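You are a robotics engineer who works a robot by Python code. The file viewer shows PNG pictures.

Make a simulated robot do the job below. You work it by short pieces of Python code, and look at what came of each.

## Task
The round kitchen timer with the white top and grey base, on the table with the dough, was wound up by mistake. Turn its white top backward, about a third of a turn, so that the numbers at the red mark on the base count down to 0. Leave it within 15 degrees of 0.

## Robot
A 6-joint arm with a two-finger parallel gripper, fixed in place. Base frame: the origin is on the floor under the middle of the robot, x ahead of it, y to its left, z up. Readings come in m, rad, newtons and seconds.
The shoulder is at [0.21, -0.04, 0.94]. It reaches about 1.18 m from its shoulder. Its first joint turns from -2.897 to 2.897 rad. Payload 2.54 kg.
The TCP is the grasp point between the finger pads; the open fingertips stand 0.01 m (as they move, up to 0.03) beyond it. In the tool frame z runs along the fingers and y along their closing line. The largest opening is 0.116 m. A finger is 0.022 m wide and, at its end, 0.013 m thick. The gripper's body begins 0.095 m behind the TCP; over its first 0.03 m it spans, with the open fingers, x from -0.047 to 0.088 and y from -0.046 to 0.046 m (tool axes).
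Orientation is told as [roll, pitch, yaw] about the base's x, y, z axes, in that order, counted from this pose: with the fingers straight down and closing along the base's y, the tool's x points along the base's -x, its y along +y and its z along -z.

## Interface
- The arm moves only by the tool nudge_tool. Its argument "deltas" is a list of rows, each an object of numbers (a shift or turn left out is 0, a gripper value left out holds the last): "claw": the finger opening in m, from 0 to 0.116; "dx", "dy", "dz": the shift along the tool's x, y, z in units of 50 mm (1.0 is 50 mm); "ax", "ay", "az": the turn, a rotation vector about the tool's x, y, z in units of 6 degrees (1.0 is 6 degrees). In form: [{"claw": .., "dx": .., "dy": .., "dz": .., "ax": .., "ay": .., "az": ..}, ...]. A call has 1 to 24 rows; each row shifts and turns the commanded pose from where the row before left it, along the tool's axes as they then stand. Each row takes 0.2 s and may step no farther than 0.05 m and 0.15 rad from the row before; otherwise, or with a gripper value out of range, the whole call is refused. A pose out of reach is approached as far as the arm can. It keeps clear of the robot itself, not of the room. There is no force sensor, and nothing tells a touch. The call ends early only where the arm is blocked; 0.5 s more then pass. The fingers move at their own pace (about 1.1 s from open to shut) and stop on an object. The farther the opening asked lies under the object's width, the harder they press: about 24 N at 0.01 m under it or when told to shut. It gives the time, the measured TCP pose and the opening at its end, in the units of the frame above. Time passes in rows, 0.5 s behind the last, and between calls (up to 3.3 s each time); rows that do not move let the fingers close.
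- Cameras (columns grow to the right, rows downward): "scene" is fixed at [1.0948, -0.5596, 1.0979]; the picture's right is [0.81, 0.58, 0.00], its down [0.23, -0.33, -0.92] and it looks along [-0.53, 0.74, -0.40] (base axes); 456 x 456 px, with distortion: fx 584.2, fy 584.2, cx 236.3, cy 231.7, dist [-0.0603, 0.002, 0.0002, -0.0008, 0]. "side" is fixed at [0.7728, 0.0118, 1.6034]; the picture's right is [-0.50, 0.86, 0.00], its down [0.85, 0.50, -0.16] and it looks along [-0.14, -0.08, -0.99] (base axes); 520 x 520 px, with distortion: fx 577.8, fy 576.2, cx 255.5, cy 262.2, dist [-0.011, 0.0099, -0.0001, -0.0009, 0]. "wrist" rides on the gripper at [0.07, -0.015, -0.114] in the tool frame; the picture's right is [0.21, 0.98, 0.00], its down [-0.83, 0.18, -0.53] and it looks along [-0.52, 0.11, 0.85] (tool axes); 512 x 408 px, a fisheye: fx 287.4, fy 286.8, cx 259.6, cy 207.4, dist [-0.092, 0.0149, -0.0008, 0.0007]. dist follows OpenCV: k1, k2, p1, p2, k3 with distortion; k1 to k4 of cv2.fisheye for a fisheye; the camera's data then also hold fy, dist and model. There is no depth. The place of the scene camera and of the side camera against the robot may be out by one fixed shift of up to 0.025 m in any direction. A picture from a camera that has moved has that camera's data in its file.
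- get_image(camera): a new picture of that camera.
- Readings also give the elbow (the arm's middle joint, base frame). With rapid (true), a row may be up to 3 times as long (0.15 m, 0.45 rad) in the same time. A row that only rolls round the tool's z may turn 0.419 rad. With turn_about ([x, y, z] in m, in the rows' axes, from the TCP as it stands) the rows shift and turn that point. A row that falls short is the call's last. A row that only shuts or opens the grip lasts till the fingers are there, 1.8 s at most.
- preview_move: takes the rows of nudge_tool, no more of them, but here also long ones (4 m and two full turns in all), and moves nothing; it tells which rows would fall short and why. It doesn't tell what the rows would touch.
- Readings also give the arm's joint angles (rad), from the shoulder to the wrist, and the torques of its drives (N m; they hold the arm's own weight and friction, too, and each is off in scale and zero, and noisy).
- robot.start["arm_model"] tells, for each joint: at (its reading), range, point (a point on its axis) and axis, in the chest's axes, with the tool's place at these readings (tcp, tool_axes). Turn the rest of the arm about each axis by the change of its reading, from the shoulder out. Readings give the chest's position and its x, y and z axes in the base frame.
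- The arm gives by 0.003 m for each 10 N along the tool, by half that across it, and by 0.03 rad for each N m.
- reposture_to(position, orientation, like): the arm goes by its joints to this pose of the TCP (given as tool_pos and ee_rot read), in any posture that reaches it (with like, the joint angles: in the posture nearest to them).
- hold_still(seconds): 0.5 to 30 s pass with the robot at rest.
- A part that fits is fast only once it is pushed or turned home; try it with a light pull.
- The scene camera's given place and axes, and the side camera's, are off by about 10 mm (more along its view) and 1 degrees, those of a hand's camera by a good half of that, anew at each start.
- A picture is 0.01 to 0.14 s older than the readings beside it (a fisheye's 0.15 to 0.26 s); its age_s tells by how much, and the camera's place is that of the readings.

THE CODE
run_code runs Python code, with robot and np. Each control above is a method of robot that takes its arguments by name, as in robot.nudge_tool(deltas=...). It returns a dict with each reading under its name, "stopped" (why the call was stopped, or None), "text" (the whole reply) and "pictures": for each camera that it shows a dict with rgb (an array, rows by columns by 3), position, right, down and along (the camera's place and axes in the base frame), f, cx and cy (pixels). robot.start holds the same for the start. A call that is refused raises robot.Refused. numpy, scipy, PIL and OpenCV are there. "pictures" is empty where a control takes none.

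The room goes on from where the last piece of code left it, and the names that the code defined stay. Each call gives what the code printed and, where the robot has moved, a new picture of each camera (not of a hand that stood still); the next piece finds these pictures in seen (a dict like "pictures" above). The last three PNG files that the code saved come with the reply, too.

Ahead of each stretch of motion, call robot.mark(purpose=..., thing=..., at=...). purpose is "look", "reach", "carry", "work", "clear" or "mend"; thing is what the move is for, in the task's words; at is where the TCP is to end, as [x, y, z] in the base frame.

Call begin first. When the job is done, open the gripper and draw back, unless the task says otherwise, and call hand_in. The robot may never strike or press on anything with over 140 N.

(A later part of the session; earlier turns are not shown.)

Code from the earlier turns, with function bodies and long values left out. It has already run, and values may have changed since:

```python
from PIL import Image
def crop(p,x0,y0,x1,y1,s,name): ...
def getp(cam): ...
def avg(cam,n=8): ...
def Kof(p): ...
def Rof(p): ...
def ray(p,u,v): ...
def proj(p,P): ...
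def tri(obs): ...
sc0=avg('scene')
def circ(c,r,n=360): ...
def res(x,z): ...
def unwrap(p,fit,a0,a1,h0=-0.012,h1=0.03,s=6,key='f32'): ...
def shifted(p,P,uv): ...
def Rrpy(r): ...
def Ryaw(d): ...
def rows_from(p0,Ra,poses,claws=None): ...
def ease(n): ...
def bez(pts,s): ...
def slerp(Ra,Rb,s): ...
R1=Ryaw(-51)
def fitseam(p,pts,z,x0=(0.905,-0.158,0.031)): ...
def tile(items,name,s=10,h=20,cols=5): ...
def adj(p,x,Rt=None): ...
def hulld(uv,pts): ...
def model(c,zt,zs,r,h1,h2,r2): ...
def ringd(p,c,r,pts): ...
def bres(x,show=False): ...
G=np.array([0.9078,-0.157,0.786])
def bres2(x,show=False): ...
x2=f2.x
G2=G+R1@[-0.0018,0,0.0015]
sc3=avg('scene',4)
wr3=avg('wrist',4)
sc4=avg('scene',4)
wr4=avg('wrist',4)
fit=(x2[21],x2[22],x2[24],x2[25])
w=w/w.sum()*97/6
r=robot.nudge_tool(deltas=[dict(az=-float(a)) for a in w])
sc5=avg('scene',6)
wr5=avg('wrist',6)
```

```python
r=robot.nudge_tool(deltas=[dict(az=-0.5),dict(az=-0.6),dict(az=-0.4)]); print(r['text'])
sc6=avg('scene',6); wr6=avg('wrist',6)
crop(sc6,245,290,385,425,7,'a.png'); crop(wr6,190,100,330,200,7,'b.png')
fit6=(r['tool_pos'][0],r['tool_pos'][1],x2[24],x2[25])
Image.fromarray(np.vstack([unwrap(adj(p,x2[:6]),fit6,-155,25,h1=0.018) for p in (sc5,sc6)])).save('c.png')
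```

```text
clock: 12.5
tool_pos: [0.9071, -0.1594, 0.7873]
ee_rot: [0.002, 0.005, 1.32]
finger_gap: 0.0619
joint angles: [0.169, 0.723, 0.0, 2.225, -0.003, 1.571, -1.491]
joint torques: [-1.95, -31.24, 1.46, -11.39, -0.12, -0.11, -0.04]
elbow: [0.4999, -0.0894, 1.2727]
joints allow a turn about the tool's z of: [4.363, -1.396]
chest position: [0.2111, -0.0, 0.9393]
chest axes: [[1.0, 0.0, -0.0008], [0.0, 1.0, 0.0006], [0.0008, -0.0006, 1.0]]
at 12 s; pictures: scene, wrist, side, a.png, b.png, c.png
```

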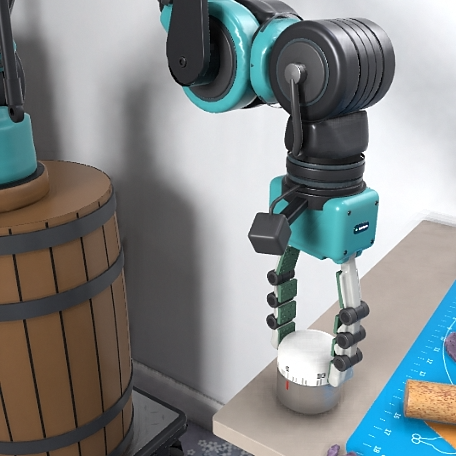

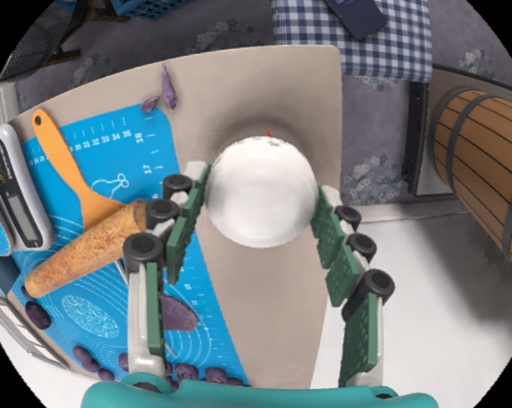

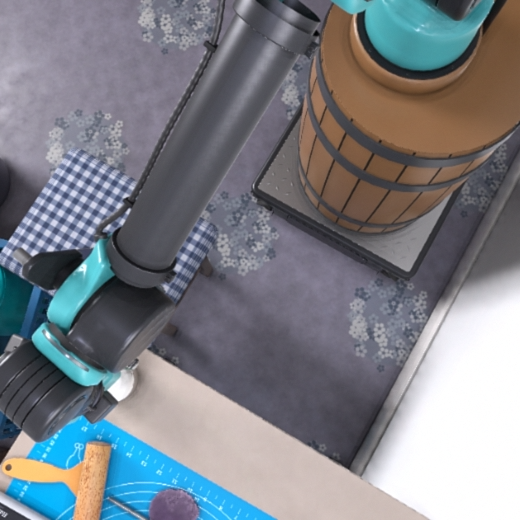

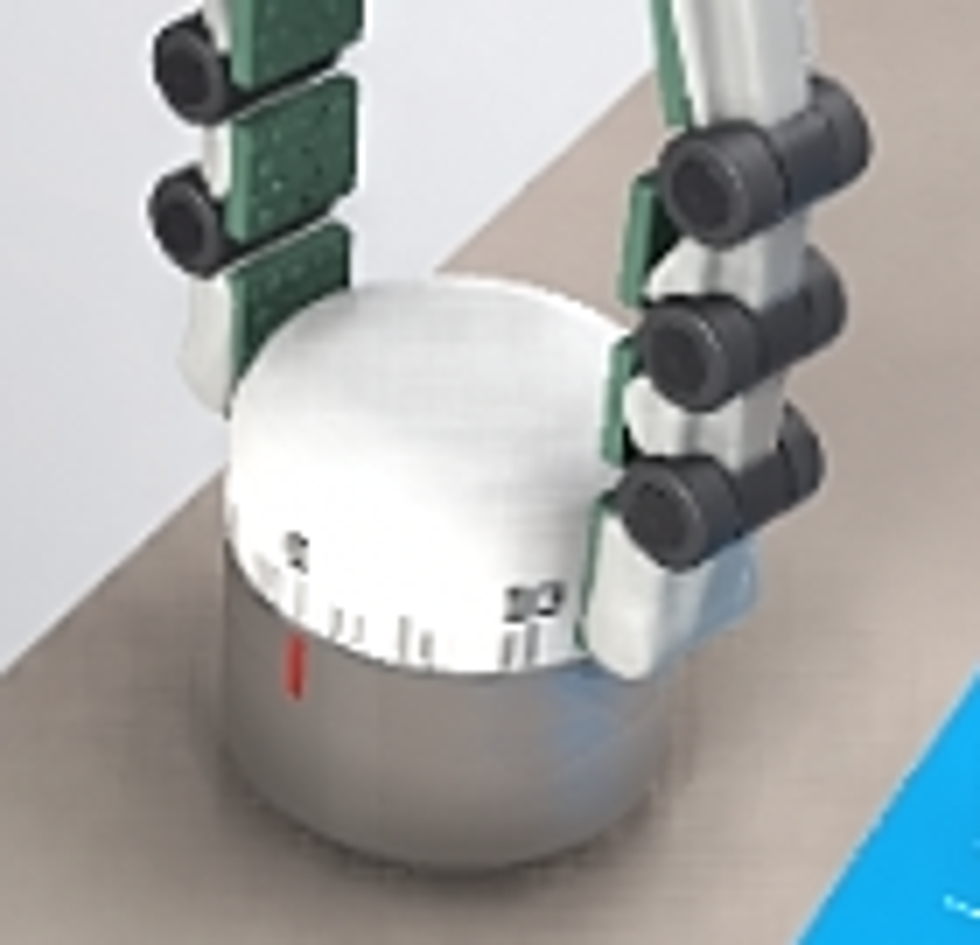

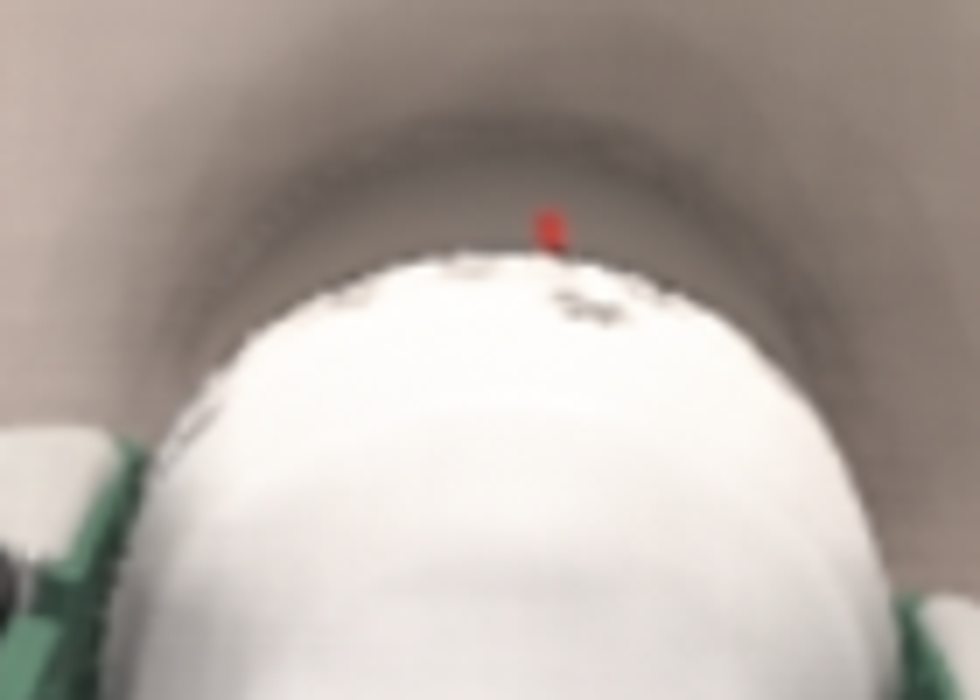

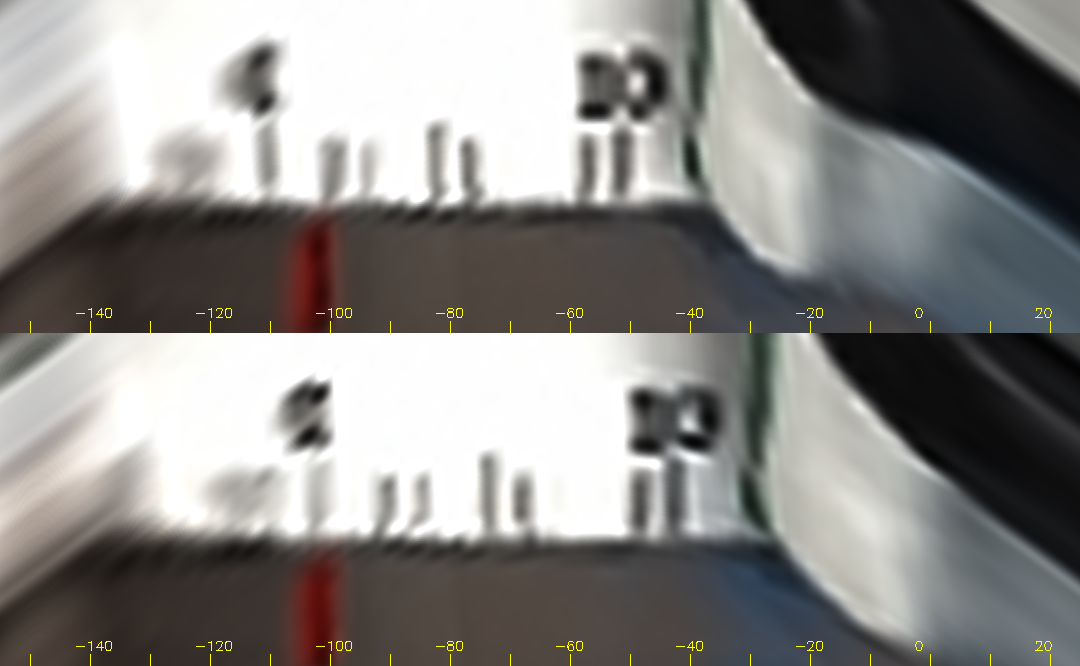

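```python
robot.mark(purpose='clear',thing="the kitchen timer",at=[0.907,-0.159,0.907])
st=np.diff(np.r_[0,ease(7)])*0.12/0.05
r=robot.nudge_tool(deltas=[dict(claw=0.09)]+[dict(dz=-float(a)) for a in st]); print(r['text'])
sc7=avg('scene',6); wr7=avg('wrist',4)
crop(sc7,245,290,385,425,7,'a.png')
Image.fromarray(np.vstack([unwrap(adj(sc0,x2[:6]),fit,-155,25,h1=0.018),unwrap(adj(sc7,x2[:6]),fit6,-155,25,h1=0.018)])).save('c.png')
```

```text
clock: 15.0
tool_pos: [0.9081, -0.1592, 0.9035]
ee_rot: [0.002, 0.003, 1.322]
finger_gap: 0.0901
joint angles: [0.168, 0.588, 0.0, 1.988, -0.003, 1.573, -1.491]
joint torques: [-0.95, -31.58, 1.47, -14.93, -0.43, -0.19, -0.15]
elbow: [0.4536, -0.081, 1.3098]
joints allow a turn about the tool's z of: [4.363, -1.396]
chest position: [0.2112, -0.0, 0.9392]
chest axes: [[1.0, 0.0, -0.001], [0.0, 1.0, 0.0006], [0.001, -0.0006, 1.0]]
at 15 s; pictures: scene, wrist, side, a.png, c.png
```

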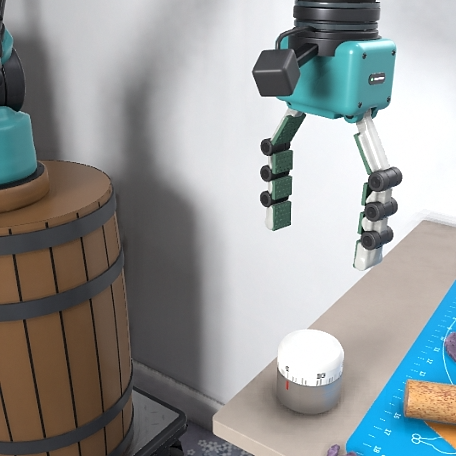

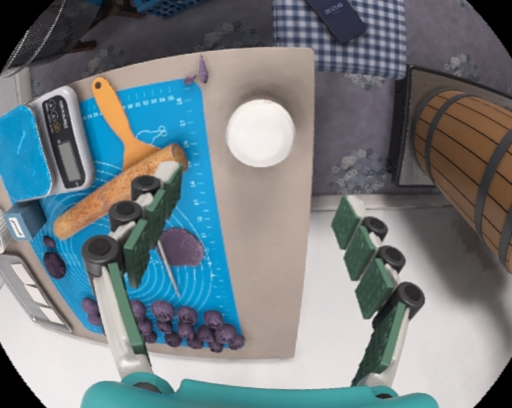

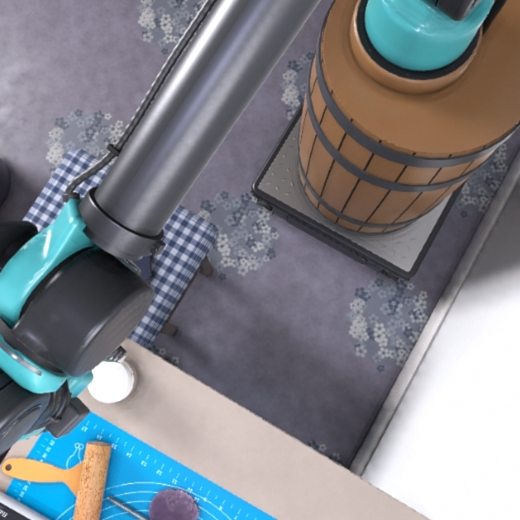

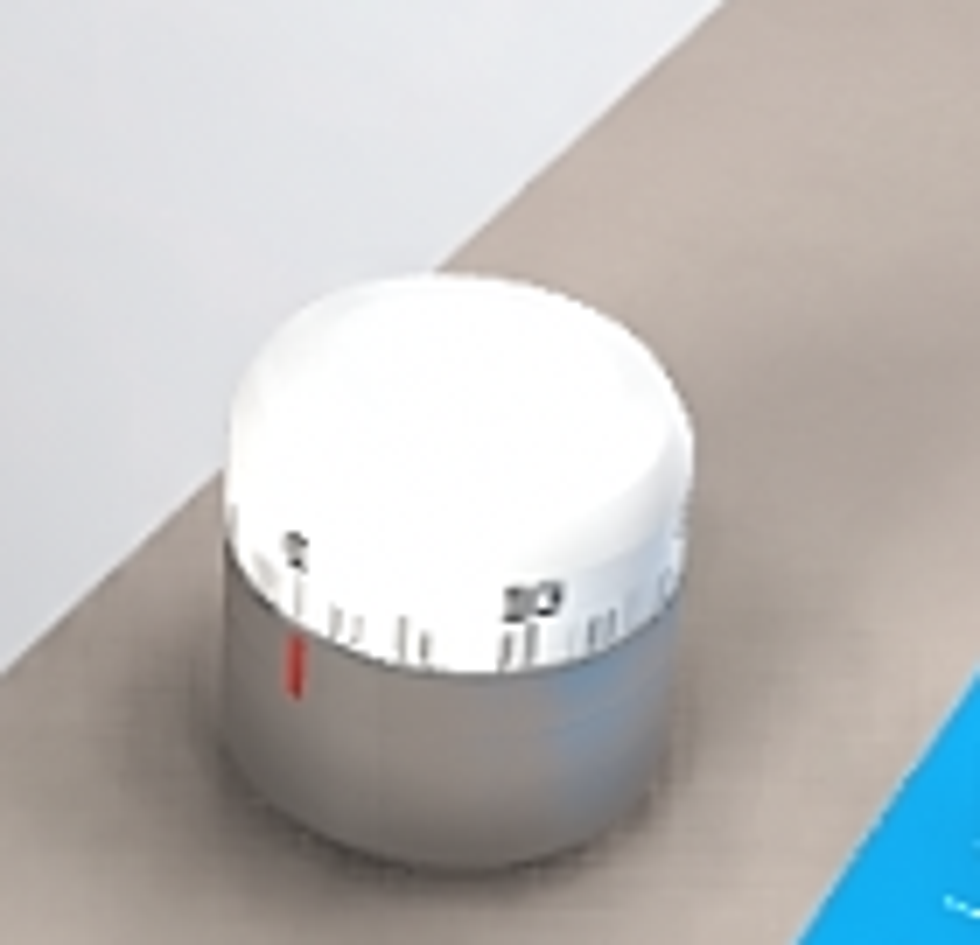

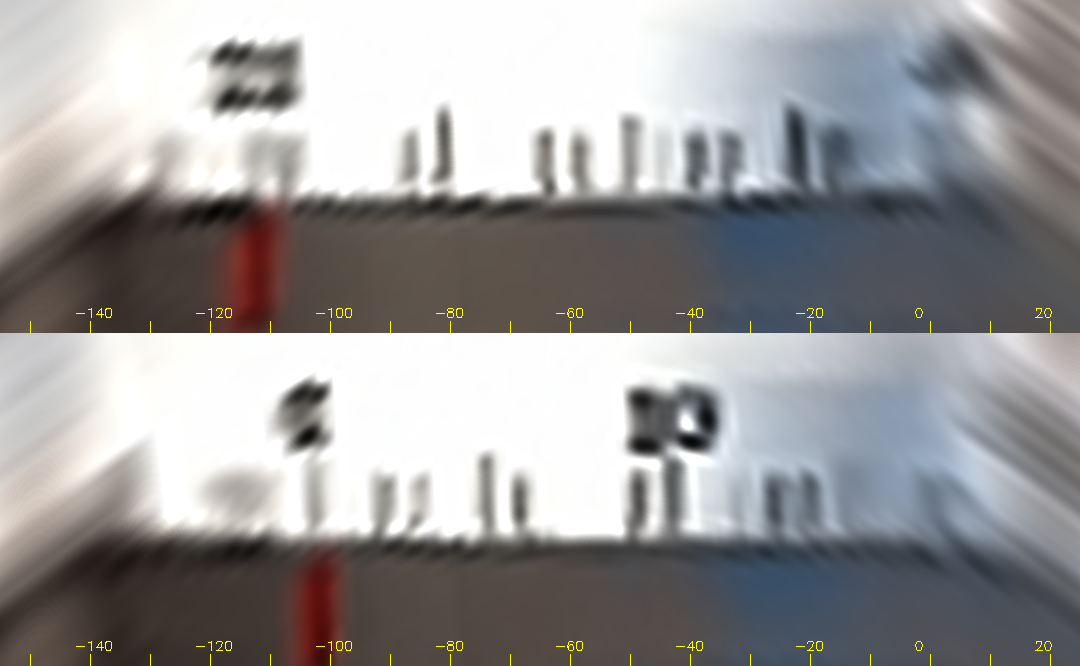

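Request:
hand_in()

```text
Handed in.
```

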